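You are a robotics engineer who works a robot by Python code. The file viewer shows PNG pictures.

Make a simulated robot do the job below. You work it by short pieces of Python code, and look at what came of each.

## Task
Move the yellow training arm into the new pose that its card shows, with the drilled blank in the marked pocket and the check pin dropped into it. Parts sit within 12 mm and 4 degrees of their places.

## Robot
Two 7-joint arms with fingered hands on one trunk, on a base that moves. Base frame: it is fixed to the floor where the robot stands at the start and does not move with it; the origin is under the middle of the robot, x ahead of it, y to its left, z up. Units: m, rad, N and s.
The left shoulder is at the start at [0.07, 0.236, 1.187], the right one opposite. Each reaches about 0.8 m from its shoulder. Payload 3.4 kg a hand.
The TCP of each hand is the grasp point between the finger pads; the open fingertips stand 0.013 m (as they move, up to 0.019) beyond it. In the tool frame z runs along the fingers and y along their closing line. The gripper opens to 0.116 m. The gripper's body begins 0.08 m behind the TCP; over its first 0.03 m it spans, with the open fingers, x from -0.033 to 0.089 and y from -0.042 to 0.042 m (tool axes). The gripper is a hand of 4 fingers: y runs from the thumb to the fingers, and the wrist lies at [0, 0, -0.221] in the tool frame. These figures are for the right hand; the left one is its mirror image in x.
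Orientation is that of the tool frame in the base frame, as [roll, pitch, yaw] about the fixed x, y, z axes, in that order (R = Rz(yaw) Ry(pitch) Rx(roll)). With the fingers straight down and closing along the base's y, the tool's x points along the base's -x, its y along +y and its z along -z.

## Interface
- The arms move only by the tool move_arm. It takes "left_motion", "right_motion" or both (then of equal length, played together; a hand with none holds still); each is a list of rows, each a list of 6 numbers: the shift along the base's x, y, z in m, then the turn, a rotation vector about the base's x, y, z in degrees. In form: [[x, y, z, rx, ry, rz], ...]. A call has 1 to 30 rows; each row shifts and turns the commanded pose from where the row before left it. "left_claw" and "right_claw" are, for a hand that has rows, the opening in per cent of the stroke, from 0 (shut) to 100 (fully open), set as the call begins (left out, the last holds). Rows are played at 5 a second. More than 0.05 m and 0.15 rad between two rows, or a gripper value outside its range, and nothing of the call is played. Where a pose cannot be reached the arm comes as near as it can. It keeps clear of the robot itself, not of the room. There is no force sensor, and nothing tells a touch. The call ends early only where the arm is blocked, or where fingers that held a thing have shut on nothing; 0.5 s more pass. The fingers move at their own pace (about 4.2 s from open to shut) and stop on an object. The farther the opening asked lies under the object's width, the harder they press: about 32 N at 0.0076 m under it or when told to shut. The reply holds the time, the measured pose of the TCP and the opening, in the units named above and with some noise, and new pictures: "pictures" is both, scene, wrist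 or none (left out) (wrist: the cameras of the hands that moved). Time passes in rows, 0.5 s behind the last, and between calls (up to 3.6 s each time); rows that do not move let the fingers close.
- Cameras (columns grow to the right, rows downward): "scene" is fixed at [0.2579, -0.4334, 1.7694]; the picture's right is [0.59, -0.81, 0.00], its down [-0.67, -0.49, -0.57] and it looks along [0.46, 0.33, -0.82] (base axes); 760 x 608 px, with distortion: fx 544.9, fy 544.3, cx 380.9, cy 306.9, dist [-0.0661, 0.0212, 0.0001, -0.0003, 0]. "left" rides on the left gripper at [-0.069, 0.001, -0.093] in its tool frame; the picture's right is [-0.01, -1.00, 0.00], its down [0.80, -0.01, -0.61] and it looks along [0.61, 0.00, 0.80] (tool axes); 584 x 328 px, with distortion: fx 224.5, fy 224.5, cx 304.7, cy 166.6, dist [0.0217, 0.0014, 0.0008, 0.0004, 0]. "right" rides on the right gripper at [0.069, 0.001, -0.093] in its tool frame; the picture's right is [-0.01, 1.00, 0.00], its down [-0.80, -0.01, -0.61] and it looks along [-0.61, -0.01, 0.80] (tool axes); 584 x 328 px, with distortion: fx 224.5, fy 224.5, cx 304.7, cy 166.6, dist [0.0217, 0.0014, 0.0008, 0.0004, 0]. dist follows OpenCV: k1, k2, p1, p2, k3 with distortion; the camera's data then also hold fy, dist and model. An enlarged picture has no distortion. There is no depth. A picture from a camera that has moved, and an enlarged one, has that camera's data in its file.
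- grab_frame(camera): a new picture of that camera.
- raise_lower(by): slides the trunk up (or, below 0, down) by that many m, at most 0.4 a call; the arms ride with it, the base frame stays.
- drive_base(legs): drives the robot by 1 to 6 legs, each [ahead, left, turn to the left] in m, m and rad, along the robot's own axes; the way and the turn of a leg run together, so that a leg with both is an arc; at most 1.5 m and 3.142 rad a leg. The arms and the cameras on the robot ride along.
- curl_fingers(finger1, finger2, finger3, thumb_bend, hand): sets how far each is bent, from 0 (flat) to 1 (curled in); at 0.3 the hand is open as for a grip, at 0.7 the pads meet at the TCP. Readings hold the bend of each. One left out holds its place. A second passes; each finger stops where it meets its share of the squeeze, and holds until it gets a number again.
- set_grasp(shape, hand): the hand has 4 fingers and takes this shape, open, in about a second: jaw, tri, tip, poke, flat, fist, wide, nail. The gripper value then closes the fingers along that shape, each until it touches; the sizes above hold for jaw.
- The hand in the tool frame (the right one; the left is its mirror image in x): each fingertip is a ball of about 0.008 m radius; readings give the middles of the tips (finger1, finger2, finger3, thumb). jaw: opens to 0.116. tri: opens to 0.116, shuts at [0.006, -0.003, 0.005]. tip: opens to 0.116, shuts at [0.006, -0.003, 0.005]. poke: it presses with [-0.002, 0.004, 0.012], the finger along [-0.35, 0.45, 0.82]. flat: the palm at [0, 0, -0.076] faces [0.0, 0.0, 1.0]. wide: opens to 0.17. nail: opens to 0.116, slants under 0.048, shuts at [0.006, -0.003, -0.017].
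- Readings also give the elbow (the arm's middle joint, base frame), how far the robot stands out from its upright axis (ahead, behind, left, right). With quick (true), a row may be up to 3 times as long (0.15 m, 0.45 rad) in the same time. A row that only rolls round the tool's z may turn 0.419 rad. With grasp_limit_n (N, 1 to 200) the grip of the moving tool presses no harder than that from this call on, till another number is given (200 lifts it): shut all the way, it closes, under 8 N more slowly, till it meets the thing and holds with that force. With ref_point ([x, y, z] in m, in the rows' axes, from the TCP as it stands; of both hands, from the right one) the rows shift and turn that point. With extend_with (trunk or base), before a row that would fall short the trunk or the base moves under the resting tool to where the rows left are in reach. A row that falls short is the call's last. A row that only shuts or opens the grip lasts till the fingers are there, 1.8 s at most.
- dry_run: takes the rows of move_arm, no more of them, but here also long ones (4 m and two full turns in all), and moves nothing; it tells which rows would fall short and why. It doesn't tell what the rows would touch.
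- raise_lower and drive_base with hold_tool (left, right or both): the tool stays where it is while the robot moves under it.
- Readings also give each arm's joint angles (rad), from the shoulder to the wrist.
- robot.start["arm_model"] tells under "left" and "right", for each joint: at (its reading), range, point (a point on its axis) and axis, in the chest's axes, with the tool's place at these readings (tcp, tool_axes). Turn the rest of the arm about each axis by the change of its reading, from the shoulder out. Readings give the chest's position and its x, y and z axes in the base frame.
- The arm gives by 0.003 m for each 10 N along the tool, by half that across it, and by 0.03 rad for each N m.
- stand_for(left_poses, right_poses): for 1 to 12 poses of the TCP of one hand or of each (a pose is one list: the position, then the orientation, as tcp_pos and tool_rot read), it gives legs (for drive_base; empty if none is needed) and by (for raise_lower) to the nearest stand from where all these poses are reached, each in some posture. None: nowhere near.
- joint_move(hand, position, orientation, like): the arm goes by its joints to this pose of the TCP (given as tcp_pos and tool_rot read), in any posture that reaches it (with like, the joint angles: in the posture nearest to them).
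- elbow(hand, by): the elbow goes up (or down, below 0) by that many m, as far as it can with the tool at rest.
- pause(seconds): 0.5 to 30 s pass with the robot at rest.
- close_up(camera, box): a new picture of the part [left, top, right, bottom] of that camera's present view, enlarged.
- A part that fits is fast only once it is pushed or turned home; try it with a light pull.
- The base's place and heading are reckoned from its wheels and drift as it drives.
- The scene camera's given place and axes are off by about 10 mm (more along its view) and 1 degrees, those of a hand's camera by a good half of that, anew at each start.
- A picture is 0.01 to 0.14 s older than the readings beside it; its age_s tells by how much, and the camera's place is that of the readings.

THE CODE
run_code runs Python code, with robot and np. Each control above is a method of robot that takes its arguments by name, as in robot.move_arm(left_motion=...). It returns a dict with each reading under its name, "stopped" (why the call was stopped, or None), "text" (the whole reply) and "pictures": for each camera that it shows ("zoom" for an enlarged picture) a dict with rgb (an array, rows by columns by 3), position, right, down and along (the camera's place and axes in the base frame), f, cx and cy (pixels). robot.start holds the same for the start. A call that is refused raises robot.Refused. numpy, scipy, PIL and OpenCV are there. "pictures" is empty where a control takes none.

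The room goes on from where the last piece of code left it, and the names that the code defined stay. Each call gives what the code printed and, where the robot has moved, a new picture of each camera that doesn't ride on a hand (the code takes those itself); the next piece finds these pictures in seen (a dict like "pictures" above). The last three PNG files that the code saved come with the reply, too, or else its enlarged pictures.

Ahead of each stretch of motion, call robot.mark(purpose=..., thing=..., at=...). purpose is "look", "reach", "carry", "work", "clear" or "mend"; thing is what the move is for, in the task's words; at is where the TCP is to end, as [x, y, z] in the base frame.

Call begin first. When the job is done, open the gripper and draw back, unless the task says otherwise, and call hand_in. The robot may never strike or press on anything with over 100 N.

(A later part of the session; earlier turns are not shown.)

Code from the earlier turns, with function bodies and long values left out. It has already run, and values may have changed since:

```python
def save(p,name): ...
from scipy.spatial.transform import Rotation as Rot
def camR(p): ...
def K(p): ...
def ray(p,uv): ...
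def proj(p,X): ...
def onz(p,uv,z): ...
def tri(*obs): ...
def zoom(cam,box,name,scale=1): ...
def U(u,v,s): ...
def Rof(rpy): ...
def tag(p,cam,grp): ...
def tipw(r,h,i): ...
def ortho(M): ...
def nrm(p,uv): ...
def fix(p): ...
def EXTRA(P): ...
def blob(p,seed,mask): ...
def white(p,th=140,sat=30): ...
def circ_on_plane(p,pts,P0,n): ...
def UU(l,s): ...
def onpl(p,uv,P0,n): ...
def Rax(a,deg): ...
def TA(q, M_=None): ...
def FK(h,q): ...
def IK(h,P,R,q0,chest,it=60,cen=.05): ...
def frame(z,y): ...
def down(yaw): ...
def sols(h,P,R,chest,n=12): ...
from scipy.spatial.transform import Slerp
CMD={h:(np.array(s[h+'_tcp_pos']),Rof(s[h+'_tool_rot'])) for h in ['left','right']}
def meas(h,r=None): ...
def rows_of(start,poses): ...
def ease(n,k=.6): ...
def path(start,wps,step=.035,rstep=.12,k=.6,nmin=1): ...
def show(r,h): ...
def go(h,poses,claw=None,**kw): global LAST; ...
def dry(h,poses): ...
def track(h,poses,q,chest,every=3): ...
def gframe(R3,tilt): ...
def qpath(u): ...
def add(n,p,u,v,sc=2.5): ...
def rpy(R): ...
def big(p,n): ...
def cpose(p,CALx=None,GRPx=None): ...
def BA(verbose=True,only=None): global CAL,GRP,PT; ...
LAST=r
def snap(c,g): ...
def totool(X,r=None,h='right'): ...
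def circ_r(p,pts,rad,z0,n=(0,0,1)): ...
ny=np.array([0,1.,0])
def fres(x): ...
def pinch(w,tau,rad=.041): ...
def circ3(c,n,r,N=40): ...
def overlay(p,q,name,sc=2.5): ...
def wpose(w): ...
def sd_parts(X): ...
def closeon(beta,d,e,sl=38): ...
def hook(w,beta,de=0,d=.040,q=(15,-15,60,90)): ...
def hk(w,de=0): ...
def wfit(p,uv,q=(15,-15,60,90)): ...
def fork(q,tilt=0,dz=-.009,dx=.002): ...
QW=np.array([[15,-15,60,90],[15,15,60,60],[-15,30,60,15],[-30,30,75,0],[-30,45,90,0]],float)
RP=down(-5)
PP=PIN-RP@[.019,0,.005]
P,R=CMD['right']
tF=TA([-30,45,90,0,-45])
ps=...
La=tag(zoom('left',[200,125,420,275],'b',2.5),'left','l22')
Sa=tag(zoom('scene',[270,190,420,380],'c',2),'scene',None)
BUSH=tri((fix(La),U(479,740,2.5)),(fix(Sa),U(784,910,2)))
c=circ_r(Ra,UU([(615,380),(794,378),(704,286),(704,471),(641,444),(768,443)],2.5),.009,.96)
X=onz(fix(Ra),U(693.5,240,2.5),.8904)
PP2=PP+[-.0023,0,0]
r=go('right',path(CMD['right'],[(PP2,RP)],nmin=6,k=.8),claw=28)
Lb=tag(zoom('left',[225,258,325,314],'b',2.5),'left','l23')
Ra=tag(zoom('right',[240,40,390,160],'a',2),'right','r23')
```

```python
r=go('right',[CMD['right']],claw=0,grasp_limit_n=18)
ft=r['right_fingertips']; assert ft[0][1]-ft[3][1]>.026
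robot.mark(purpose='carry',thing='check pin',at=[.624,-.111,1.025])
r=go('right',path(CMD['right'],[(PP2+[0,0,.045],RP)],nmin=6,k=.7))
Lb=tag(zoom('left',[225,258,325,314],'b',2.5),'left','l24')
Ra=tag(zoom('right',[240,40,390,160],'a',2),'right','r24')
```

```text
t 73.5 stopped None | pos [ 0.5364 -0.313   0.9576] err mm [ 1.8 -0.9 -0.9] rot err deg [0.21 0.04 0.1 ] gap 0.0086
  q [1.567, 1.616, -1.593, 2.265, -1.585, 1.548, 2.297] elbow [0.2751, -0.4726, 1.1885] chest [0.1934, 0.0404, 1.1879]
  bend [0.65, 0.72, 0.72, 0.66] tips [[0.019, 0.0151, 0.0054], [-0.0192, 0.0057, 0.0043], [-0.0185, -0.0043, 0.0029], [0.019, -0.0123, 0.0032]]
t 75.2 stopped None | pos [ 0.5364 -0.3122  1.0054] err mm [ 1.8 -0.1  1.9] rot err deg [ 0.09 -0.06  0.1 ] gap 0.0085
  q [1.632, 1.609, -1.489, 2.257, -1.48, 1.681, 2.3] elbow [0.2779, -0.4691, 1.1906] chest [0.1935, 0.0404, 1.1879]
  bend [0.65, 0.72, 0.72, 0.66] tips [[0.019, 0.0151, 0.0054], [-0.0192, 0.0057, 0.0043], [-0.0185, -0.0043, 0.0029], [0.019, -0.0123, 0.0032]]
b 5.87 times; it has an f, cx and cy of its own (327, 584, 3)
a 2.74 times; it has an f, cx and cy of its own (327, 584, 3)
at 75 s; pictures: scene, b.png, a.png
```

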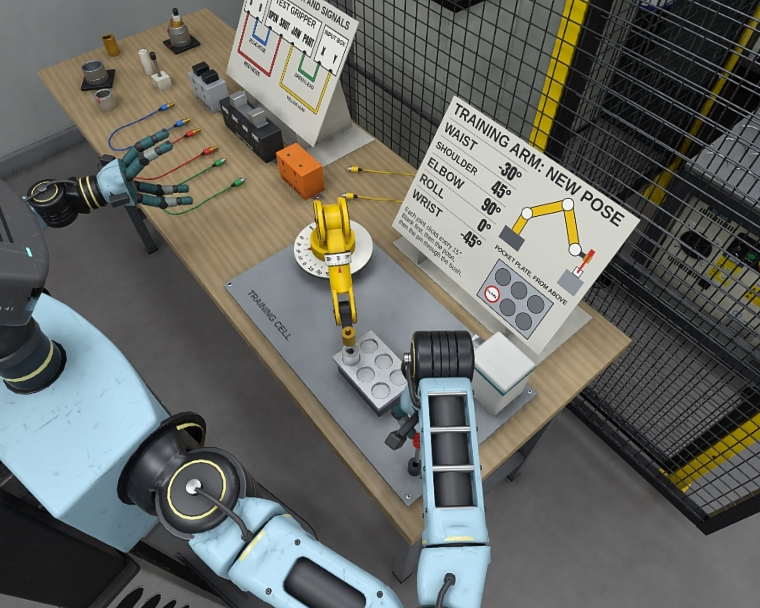

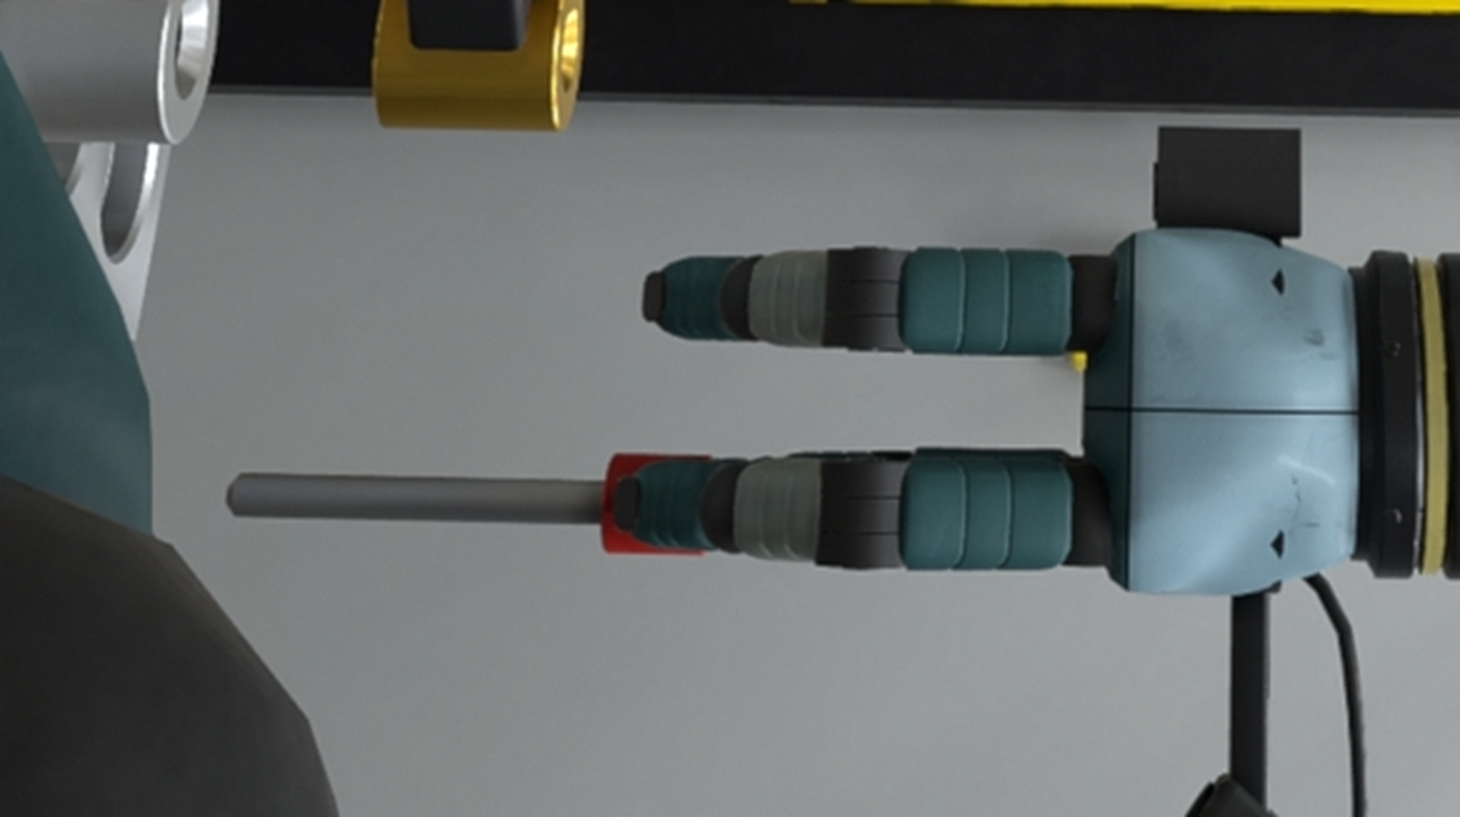

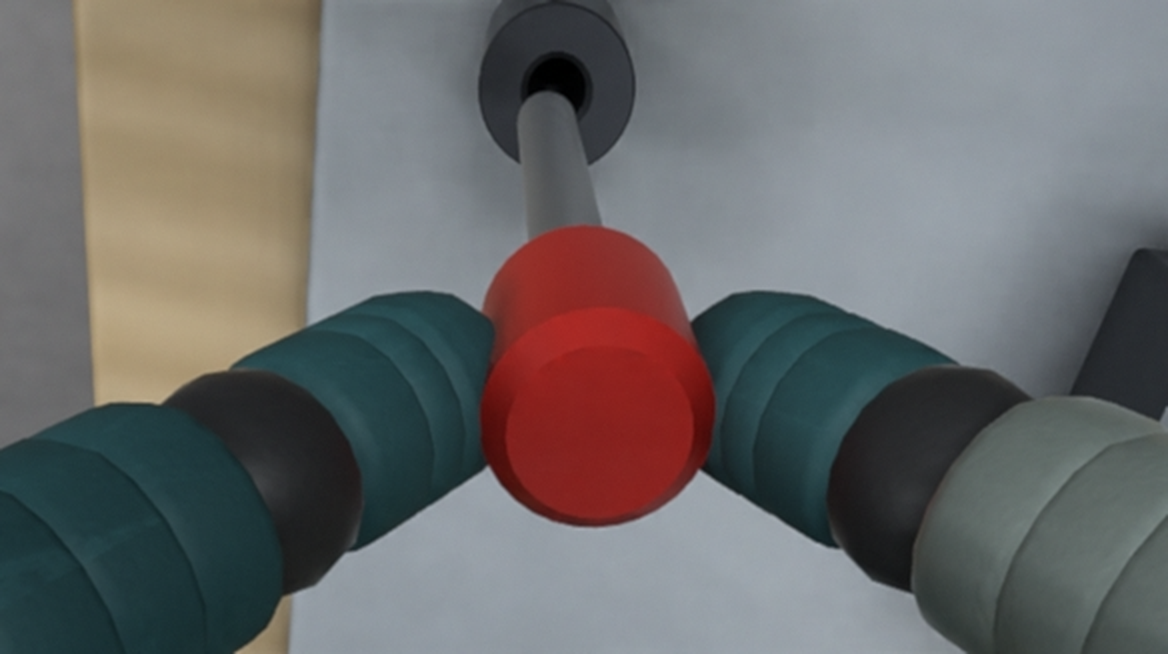

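```python
tipL=onpl(Lb,U(228,494,2.5),np.array([0,-.312,0]),ny);headL=onpl(Lb,U(610,503,2.5),np.array([0,-.310,0]),ny);print(tipL,headL)
P,R=meas('right')
top=totool(onpl(Ra,U(599,434,2),P+R[:,2]*(-.0040),R[:,2]));low=totool(onpl(Ra,U(546,122,2),P+R[:,2]*.091,R[:,2]));print(top,low)
tilt=np.degrees(np.arctan2(low[1]-top[1],low[2]-top[2]));print('tilt',tilt)
TIPT=np.array([.019,low[1],P[2]-tipL[2]]);print(TIPT)
RP2=Rax(RP[:,0],tilt)@RP; print(RP2@(np.array([0,low[1]-top[1],low[2]-top[2]])))
BU=np.array([.6055,-.1092,1.0048])
PI_=BU+[0,0,.016]-RP2@TIPT+[-.0015,0,0];print(PI_)
ps=path(CMD['right'],[([.548,-.285,1.07],Slerp([0,1],Rot.from_matrix([RP,RP2]))(.3).as_matrix()),([.60,-.17,1.128],RP2),(PI_,RP2)],step=.028,k=.8)
dry('right',ps)
```

```text
[ 0.5178 -0.312   0.9097] [ 0.5177 -0.31    0.9881]
[ 0.0193  0.0007 -0.004 ] [ 0.0203 -0.0024  0.091 ]
tilt -1.8734136815328086
[ 0.019  -0.0024  0.0957]
[-0.      0.     -0.0951]
[ 0.6229 -0.1116  1.1166]
20 every row is in reach
right fingertips at the last pose, as now bent (base frame): [[0.607, -0.094, 1.113], [0.644, -0.108, 1.113], [0.643, -0.118, 1.114], [0.605, -0.122, 1.113]]
at 75 s; pictures: scene
```

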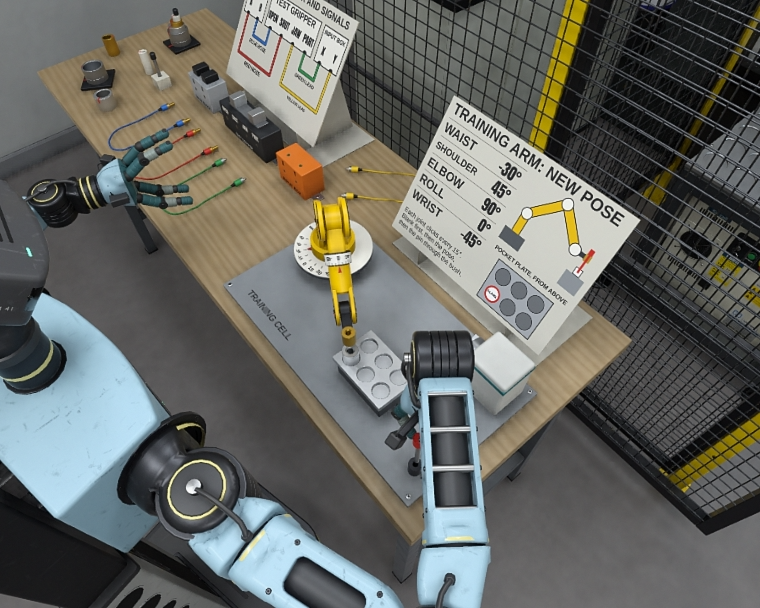

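```python
r=go('right',ps)
Lb=tag(zoom('left',[215,232,315,288],'b',2.5),'left','l25')
Ra=tag(zoom('right',[260,45,360,125],'a',2.5),'right','r25')
Sb=tag(zoom('scene',[285,275,410,375],'c',1),'scene',None)
```

```text
t 79.8 stopped None | pos [ 0.6252 -0.1109  1.1169] err mm [2.3 0.7 0.3] rot err deg [ 0.07  0.17 -0.02] gap 0.0085
  q [1.927, 0.766, -1.518, 1.822, -1.229, 1.761, 2.751] elbow [0.4647, -0.3684, 1.2655] chest [0.1944, 0.0412, 1.1865]
  bend [0.65, 0.72, 0.72, 0.66] tips [[0.019, 0.0151, 0.0054], [-0.0192, 0.0057, 0.0043], [-0.0185, -0.0043, 0.0029], [0.019, -0.0123, 0.0032]]
b 5.87 times; it has an f, cx and cy of its own (327, 584, 3)
a 4.12 times; it has an f, cx and cy of its own (327, 584, 3)
c 6.04 times; it has an f, cx and cy of its own (607, 760, 3)
at 80 s; pictures: scene, b.png, a.png, c.png
```

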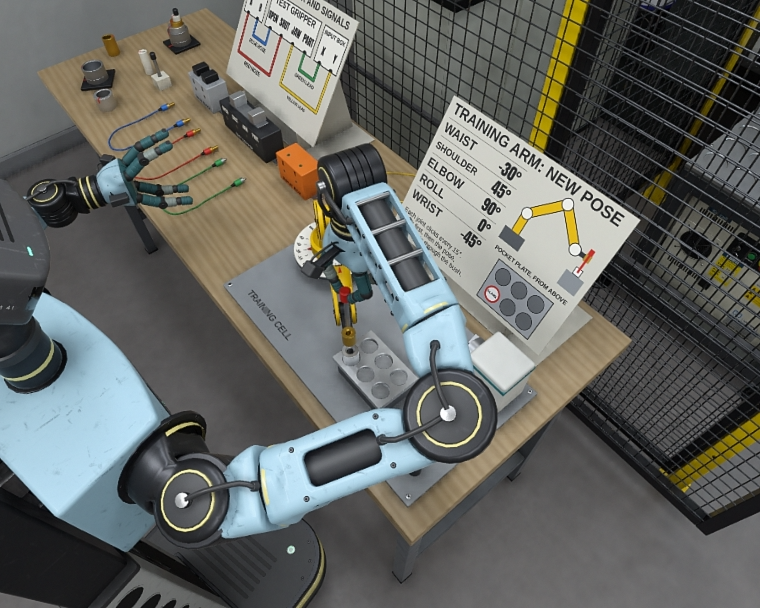

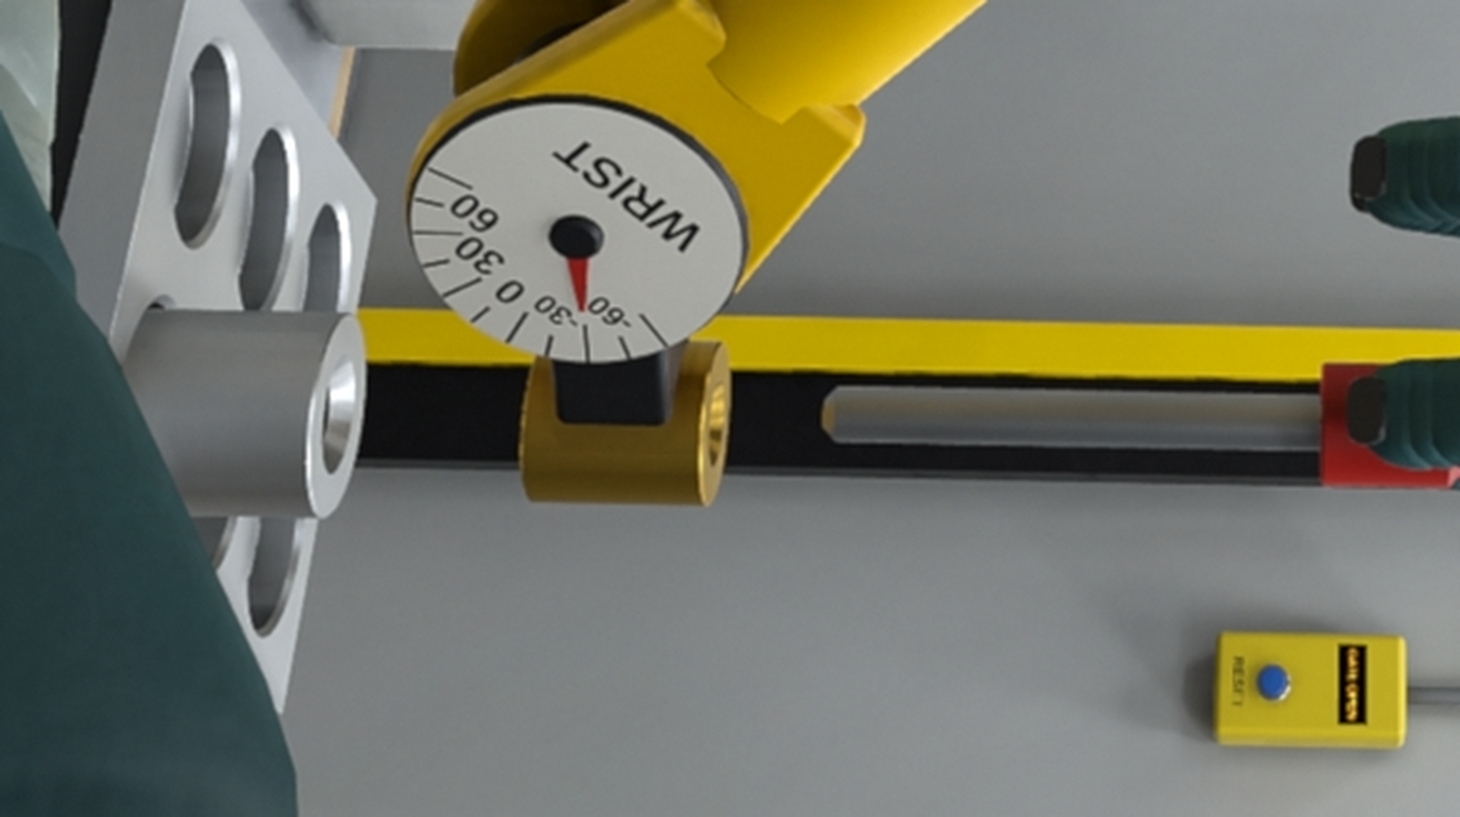

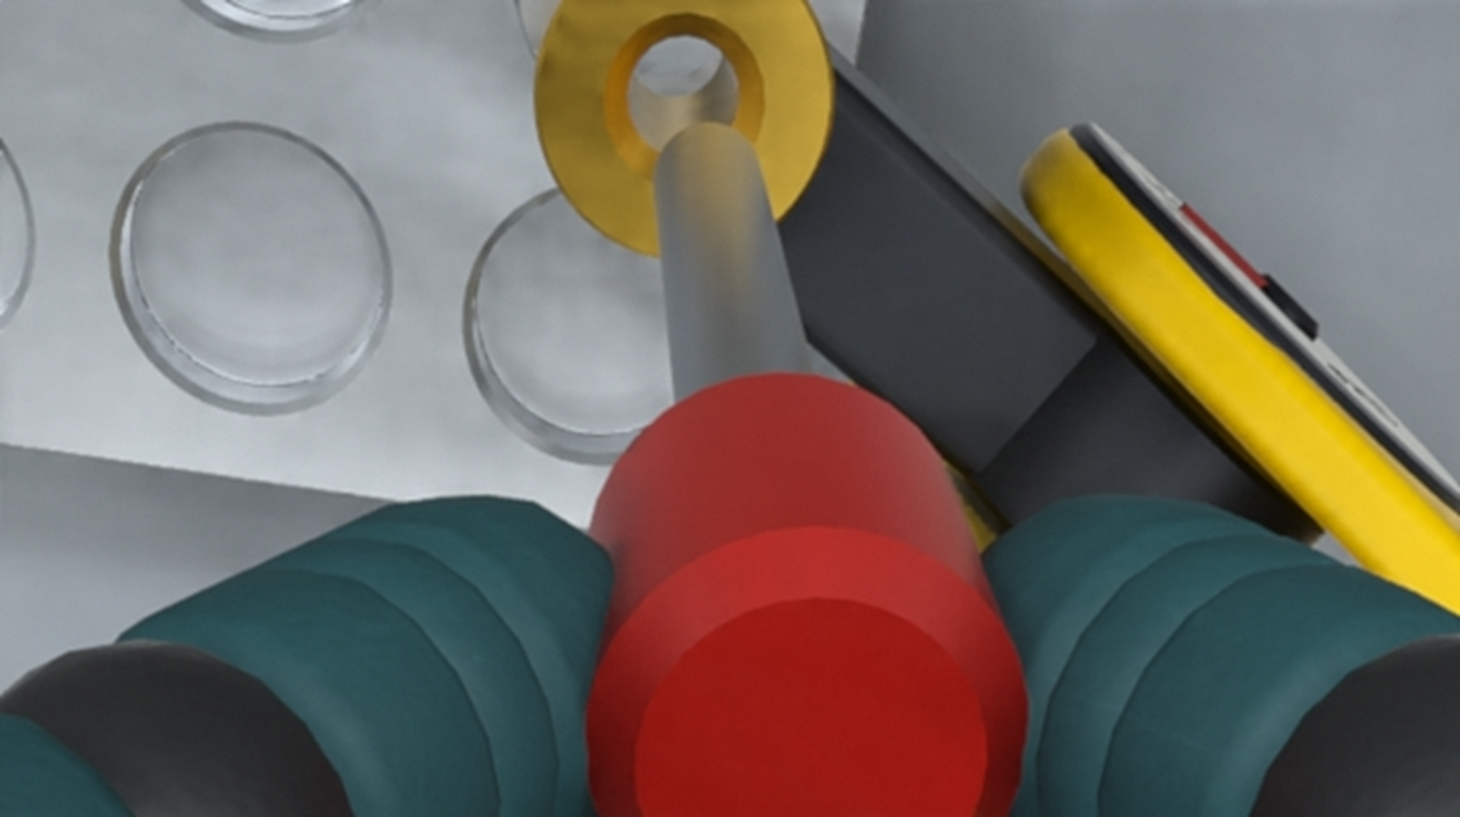

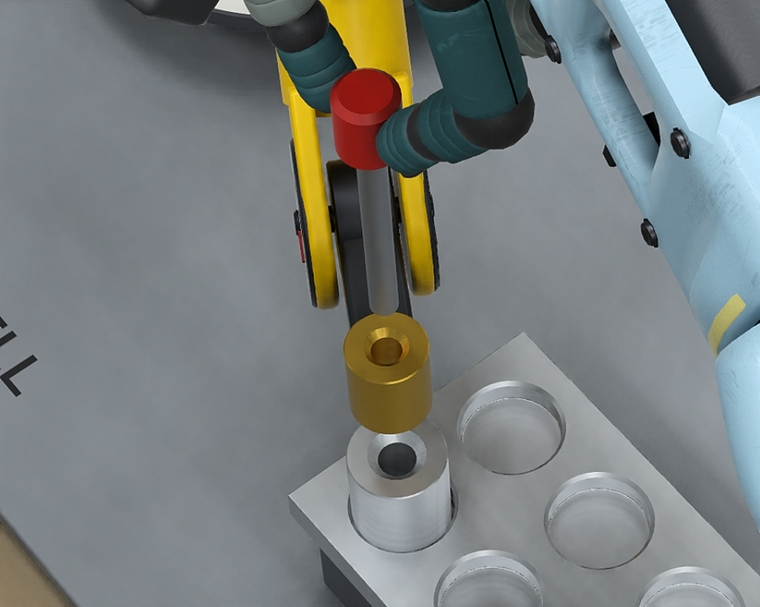

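```python
tp=onpl(Lb,U(838,414,2.5),BU,ny);hd=onpl(Lb,U(1320,422,2.5),BU,ny);bu=onpl(Lb,U(716,423.5,2.5),BU,ny);bk=onpl(Lb,U(338,414,2.5),BU,ny)
print(tp,hd,bu,bk)
tr=onz(fix(Ra),U(706,181,2.5),tp[2]);br=onz(fix(Ra),U(684,101,2.5),bu[2]);hr=onz(fix(Ra),U(812,765,2.5),tp[2]+.098);print(tr,br,hr)
dx=bu[0]-tp[0];dy=br[1]-tr[1];print(dx,dy)
P,R=CMD['right']
r=go('right',path(CMD['right'],[(P+[dx,dy,-.013],R)],nmin=4))
Lb=tag(zoom('left',[215,232,315,288],'b',2.5),'left','l26')
Ra=tag(zoom('right',[260,35,360,115],'a',1.5),'right','r26')
Sb=tag(zoom('scene',[285,275,410,375],'c',1),'scene',None)
```

```text
[ 0.6069 -0.1092  1.0254] [ 0.6071 -0.1092  1.1014] [ 0.6052 -0.1092  1.0063] [ 0.6055 -0.1092  0.9466]
[ 0.6039 -0.1081  1.0254] [ 0.6022 -0.1089  1.0063] [ 0.6033 -0.1079  1.1234]
-0.0017229895585371136 -0.0008052800732234328
t 80.9 stopped None | pos [ 0.6231 -0.1118  1.1039] err mm [2.  0.6 0.3] rot err deg [ 0.07  0.17 -0.02] gap 0.0085
  q [1.906, 0.782, -1.529, 1.85, -1.248, 1.737, 2.758] elbow [0.4602, -0.3698, 1.2577] chest [0.1944, 0.0411, 1.1865]
  bend [0.65, 0.72, 0.72, 0.66] tips [[0.019, 0.0151, 0.0054], [-0.0192, 0.0057, 0.0043], [-0.0185, -0.0043, 0.0029], [0.019, -0.0123, 0.0032]]
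b 5.87 times; it has an f, cx and cy of its own (327, 584, 3)
a 4.13 times; it has an f, cx and cy of its own (327, 584, 3)
c 6.04 times; it has an f, cx and cy of its own (607, 760, 3)
at 81 s; pictures: scene, b.png, a.png, c.png
```

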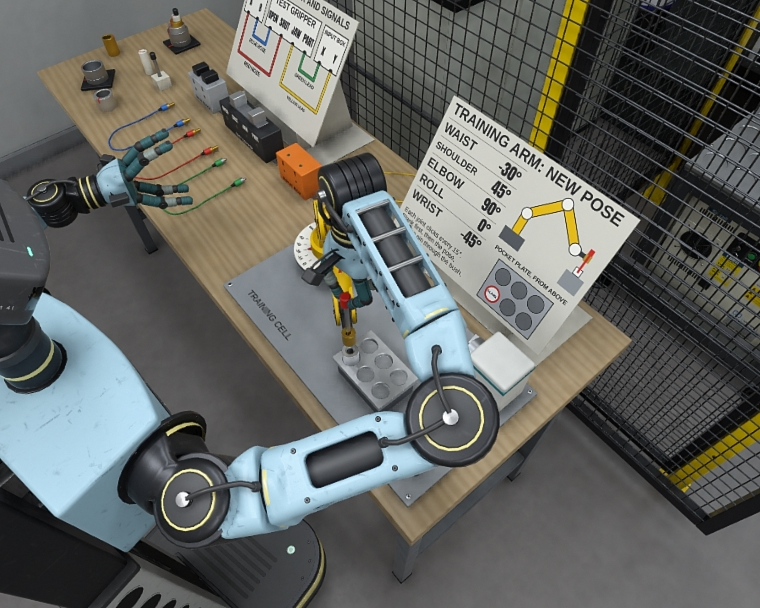

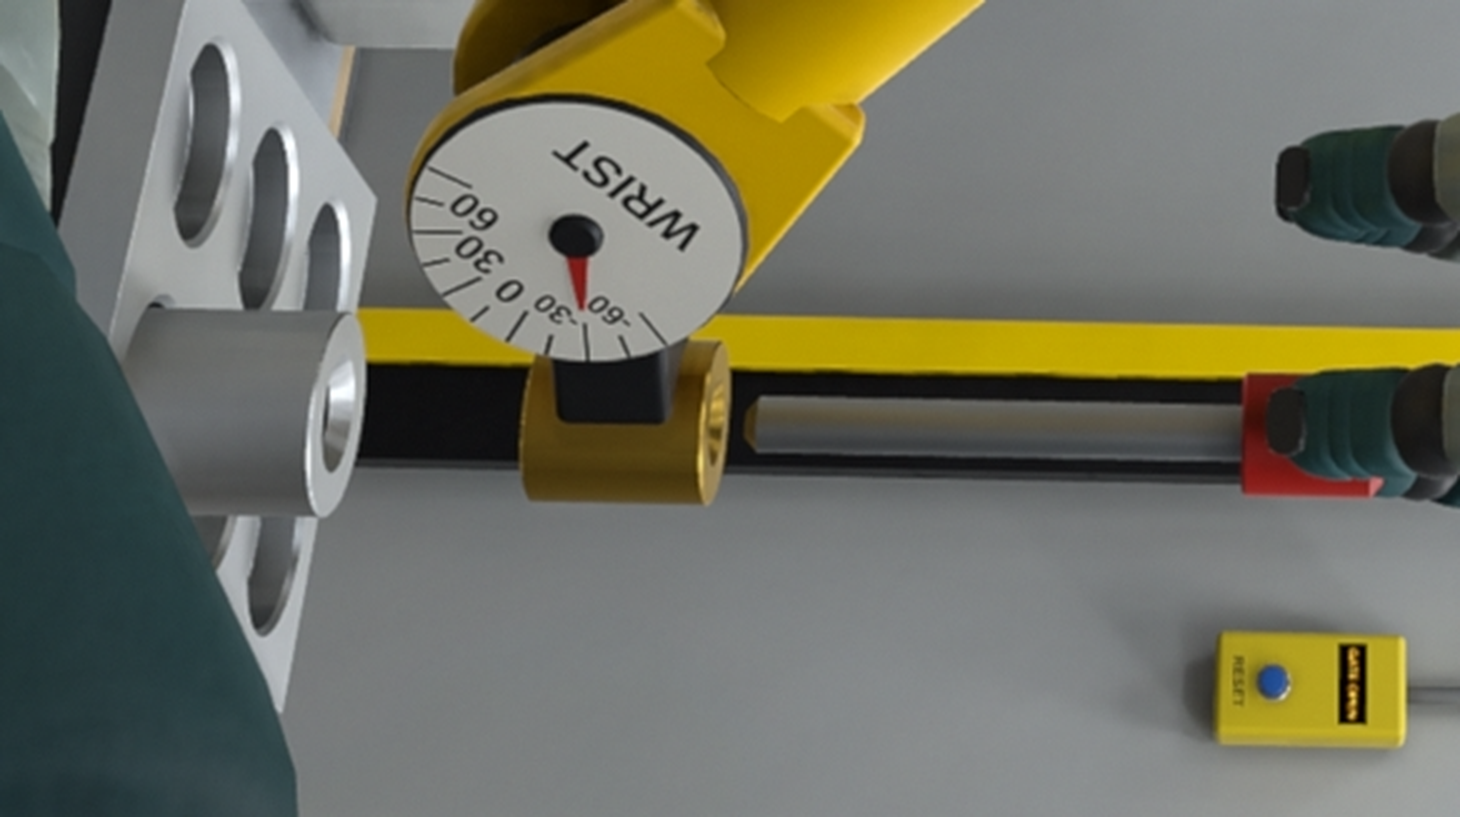

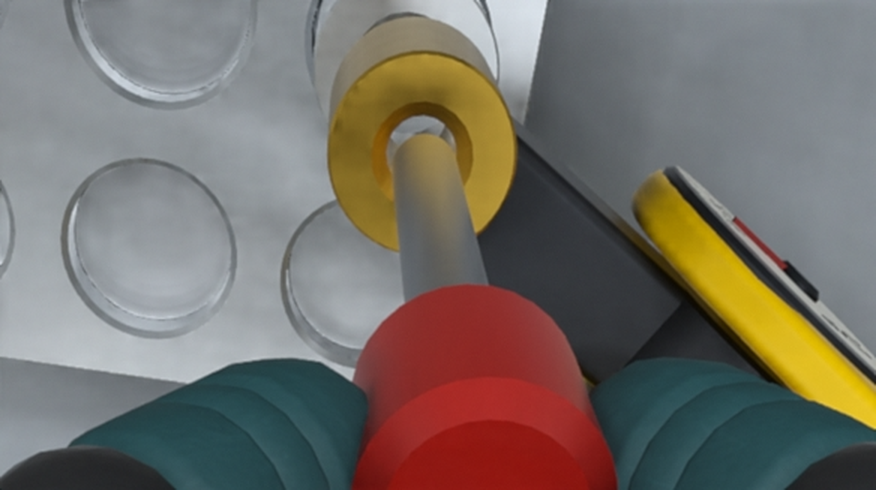

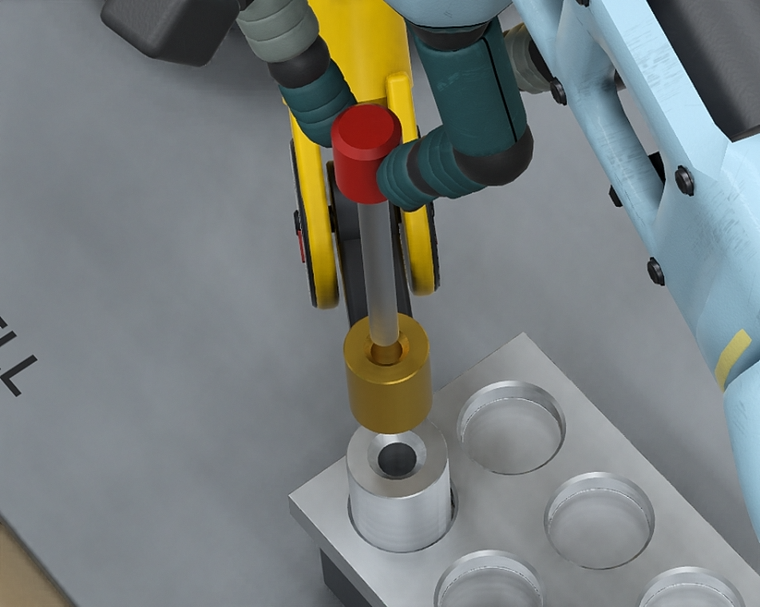

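```python
P,R=CMD['right']
r=go('right',path(CMD['right'],[(P+[0,0,-.048],R)],nmin=10,k=.5))
Lb=tag(zoom('left',[215,232,315,288],'b',2.5),'left','l27')
Sb=tag(zoom('scene',[285,275,410,375],'c',1),'scene',None)
```

```text
t 83.3 stopped None | pos [ 0.6233 -0.1122  1.0568] err mm [2.2 0.2 1.2] rot err deg [ 0.07  0.17 -0.02] gap 0.0085
  q [1.826, 0.812, -1.576, 1.92, -1.332, 1.648, 2.772] elbow [0.4582, -0.3775, 1.2416] chest [0.1945, 0.0411, 1.1865]
  bend [0.65, 0.72, 0.72, 0.66] tips [[0.019, 0.0151, 0.0054], [-0.0192, 0.0057, 0.0043], [-0.0185, -0.0043, 0.0029], [0.0176, -0.0126, 0.0042]]
b 5.87 times; it has an f, cx and cy of its own (327, 584, 3)
c 6.04 times; it has an f, cx and cy of its own (607, 760, 3)
at 83 s; pictures: scene, b.png, c.png
```

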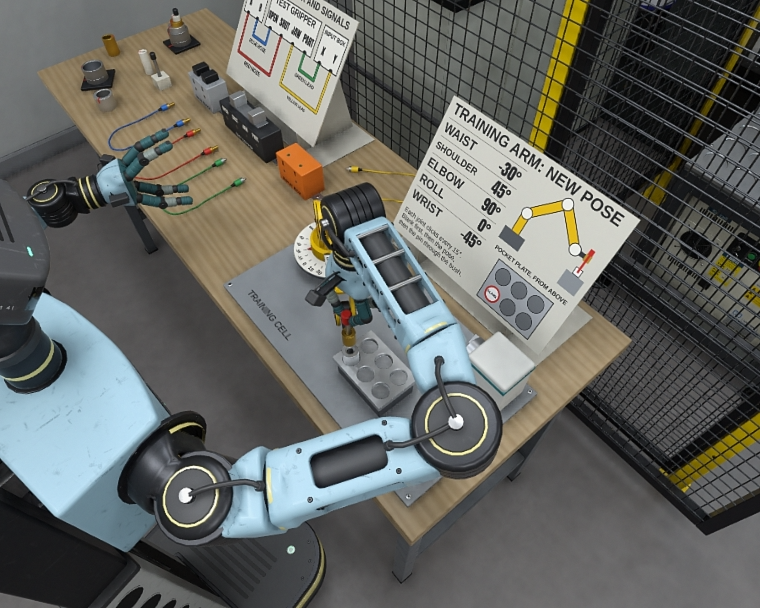

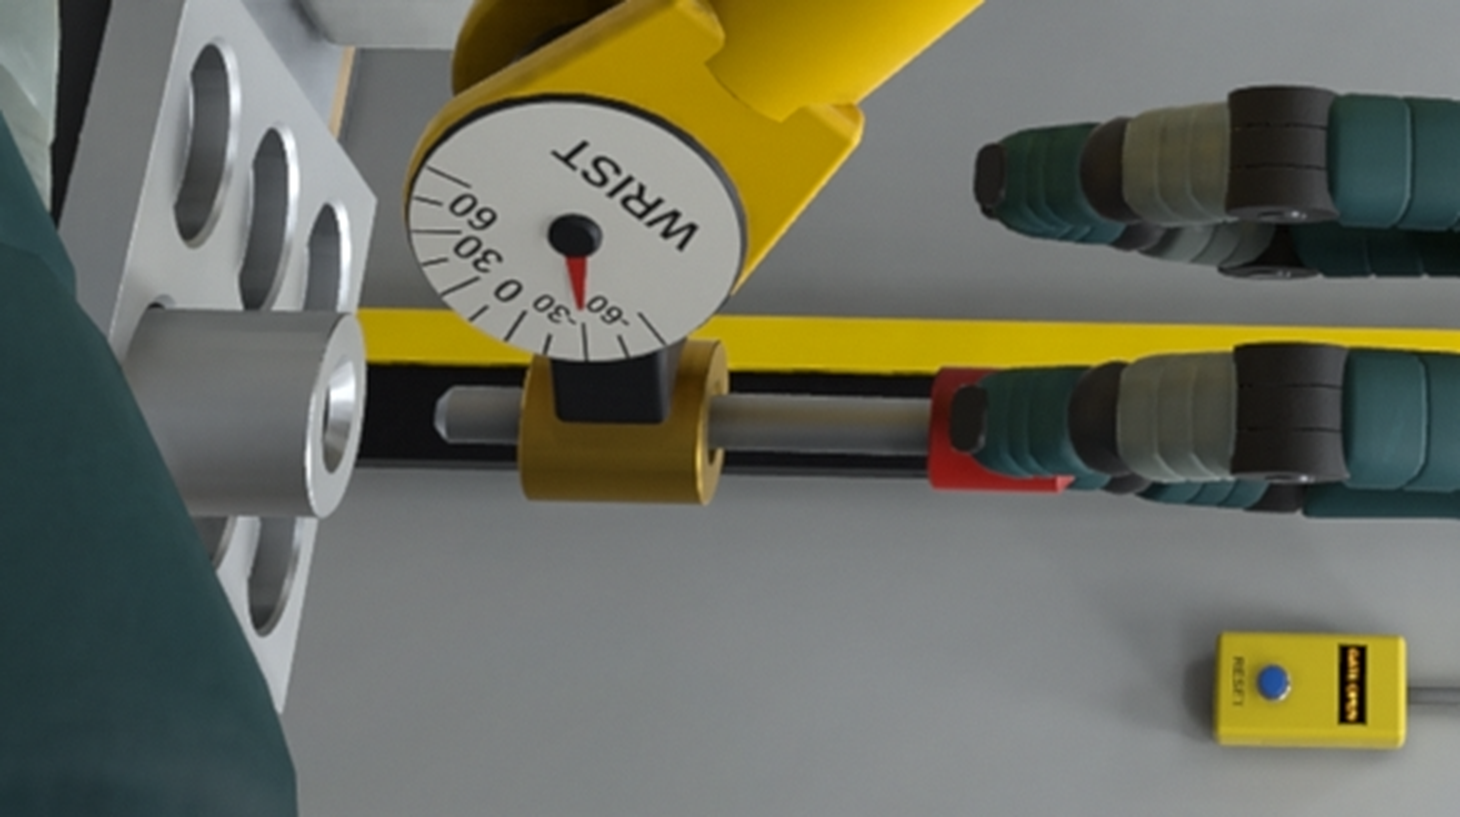

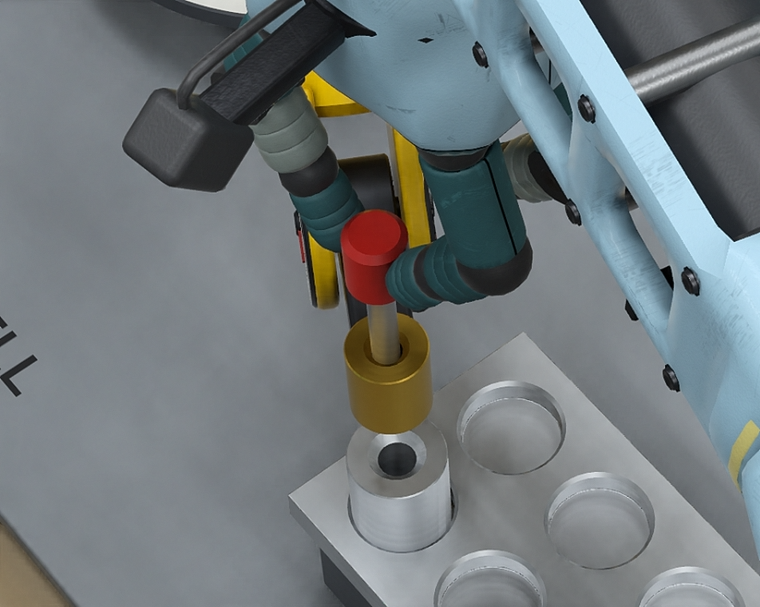

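```python
P,R=CMD['right']
r=go('right',path(CMD['right'],[(P+[0,-.0003,-.025],R)],nmin=6,k=.6))
Lb=tag(zoom('left',[215,232,315,288],'a',1.5),'left','l28')
robot.mark(purpose='clear',thing='check pin',at=CMD['right'][0].tolist())
r=go('right',[CMD['right']],claw=25)
Lb=tag(zoom('left',[215,232,315,288],'b',2.5),'left','l29')
Sb=tag(zoom('scene',[285,275,410,375],'c',1),'scene',None)
```

```text
t 85.0 stopped None | pos [ 0.6243 -0.1115  1.0315] err mm [3.2 1.2 0.9] rot err deg [ 0.07  0.17 -0.02] gap 0.0085
  q [1.784, 0.822, -1.6, 1.941, -1.379, 1.604, 2.772] elbow [0.461, -0.3772, 1.2284] chest [0.1943, 0.0412, 1.1865]
  bend [0.65, 0.72, 0.72, 0.66] tips [[0.019, 0.0151, 0.0054], [-0.0192, 0.0057, 0.0043], [-0.0185, -0.0043, 0.0029], [0.0176, -0.0126, 0.0042]]
a 5.87 times; it has an f, cx and cy of its own (327, 584, 3)
t 86.5 stopped None | pos [ 0.6244 -0.1114  1.0314] err mm [3.3 1.3 0.8] rot err deg [ 0.07  0.17 -0.02] gap 0.0289
  q [1.784, 0.822, -1.6, 1.939, -1.379, 1.604, 2.772] elbow [0.461, -0.3772, 1.2284] chest [0.1944, 0.0412, 1.1865]
  bend [0.6, 0.6, 0.6, 0.6] tips [[0.0195, 0.0229, 0.004], [-0.0189, 0.0222, 0.0052], [-0.0187, -0.0216, 0.0054], [0.0181, -0.0225, 0.0041]]
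b 5.87 times; it has an f, cx and cy of its own (327, 584, 3)
c 6.04 times; it has an f, cx and cy of its own (607, 760, 3)
at 87 s; pictures: scene, a.png, b.png, c.png
```

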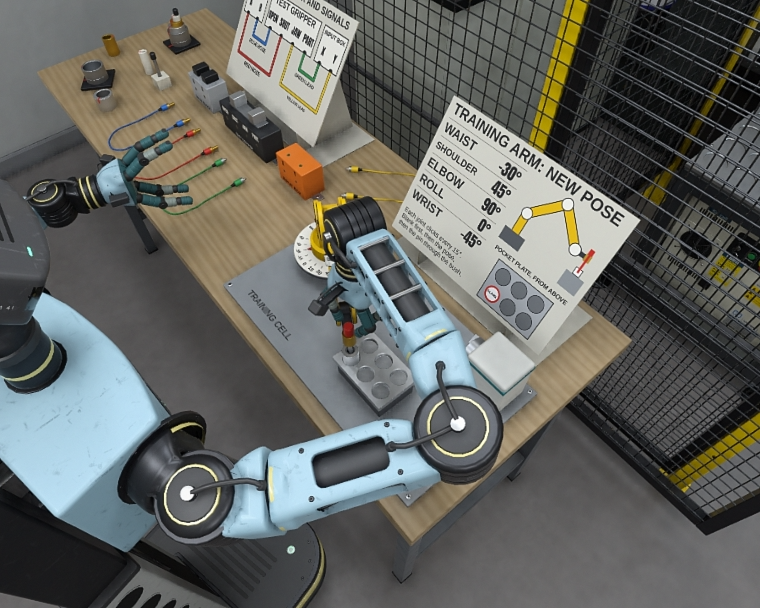

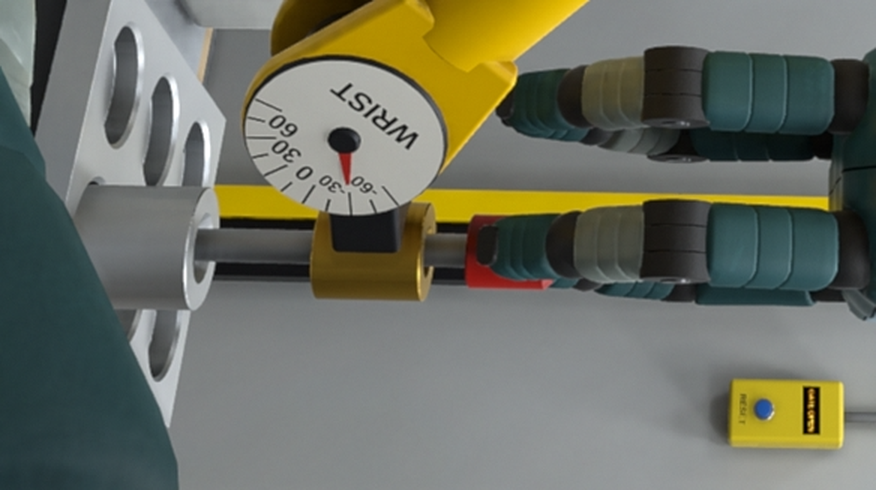

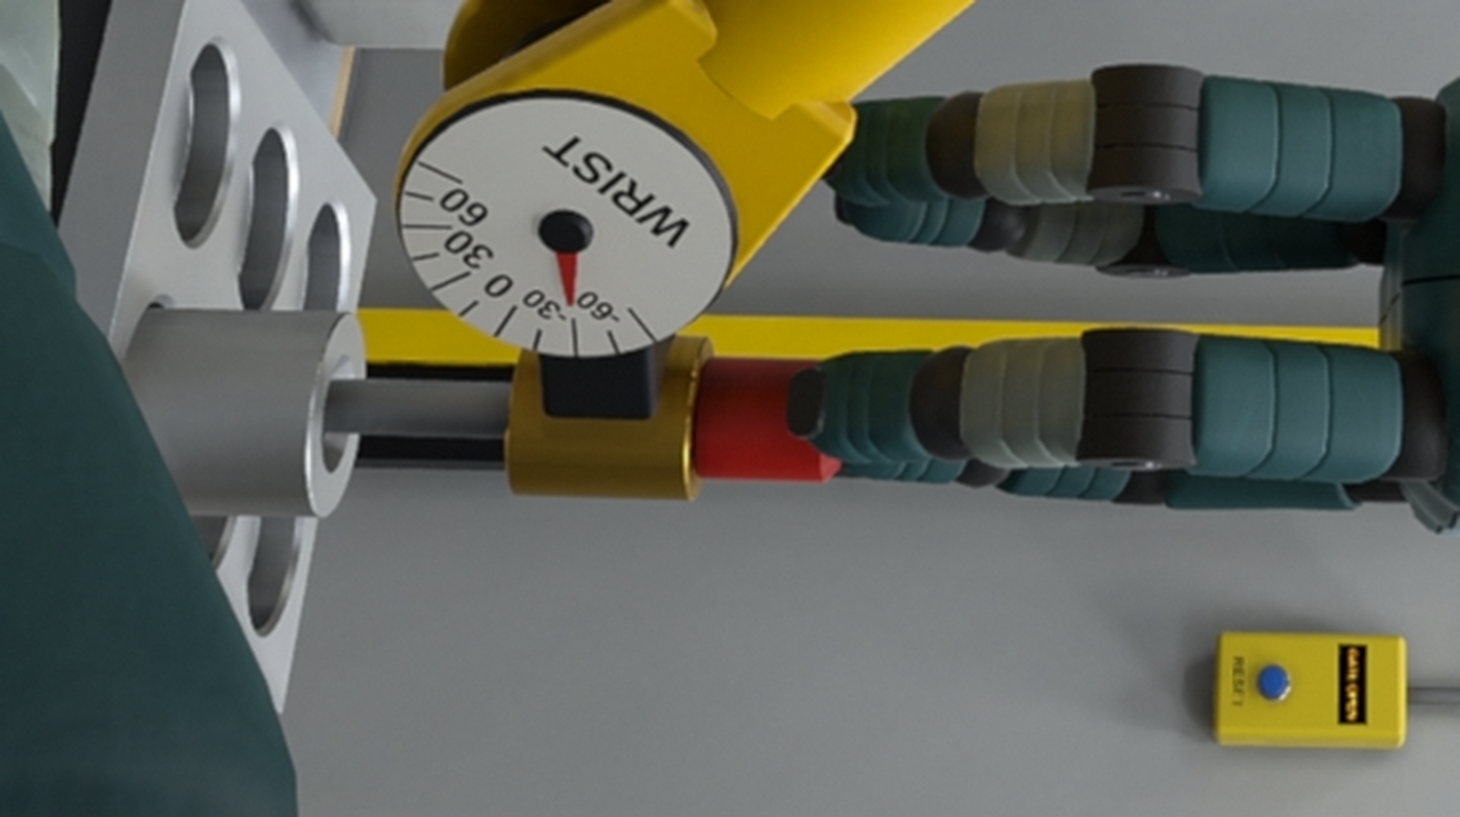

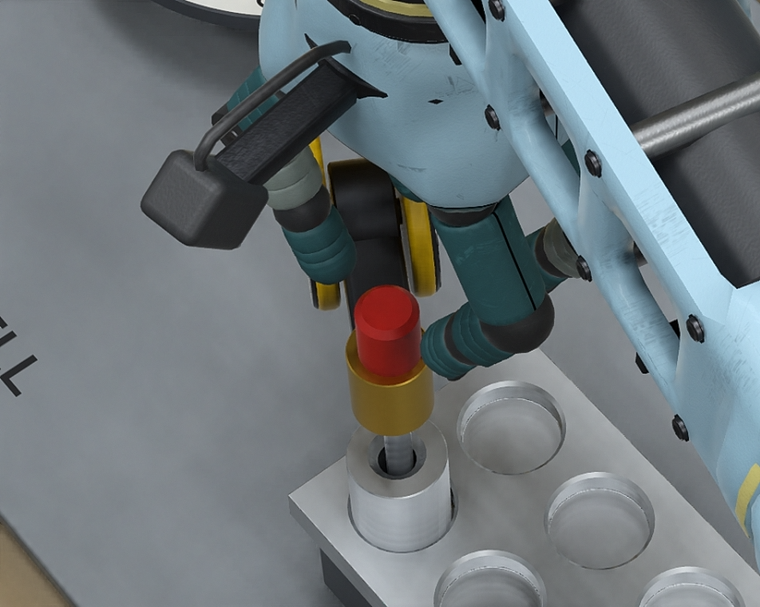

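```python
P,R=CMD['right'];PE=np.array([.53,-.29,1.16])
robot.mark(purpose='clear',thing='check pin',at=PE.tolist())
ps=path(CMD['right'],[(P+[-.006,-.002,.05],R),(PE,RP)],k=.5,step=.035)
r=go('right',ps,claw=100)
r=robot.pause(seconds=2);print(r['right_finger_gap'],r['left_finger_gap'])
La=tag(zoom('left',[200,122,420,278],'a',2.5),'left','l30');overlay(La,[*QW[4],-45],'a',2.5)
Lb=tag(zoom('left',[215,232,315,288],'b',2.5),'left','l30')
Sa=tag(zoom('scene',[270,190,420,380],'c',2),'scene',None)
```

```text
t 89.5 stopped None | pos [ 0.5323 -0.2907  1.1621] err mm [ 2.3 -0.7  2.1] rot err deg [0.21 0.04 0.1 ] gap 0.116
  q [2.398, 1.367, -1.784, 2.056, -1.119, 2.007, 2.423] elbow [0.3194, -0.4593, 1.2438] chest [0.1944, 0.0411, 1.1866]
  bend [0.3, 0.3, 0.3, 0.26] tips [[0.0191, 0.0658, 0.0052], [-0.0194, 0.0655, 0.0045], [-0.0189, -0.066, 0.005], [0.0181, -0.0653, 0.0051]]
0.116 0.1159
a 2.11 times; it has an f, cx and cy of its own (327, 584, 3)
b 5.87 times; it has an f, cx and cy of its own (327, 584, 3)
c 3.17 times; it has an f, cx and cy of its own (607, 760, 3)
at 91 s; pictures: scene, a.png, b.png, c.png
```

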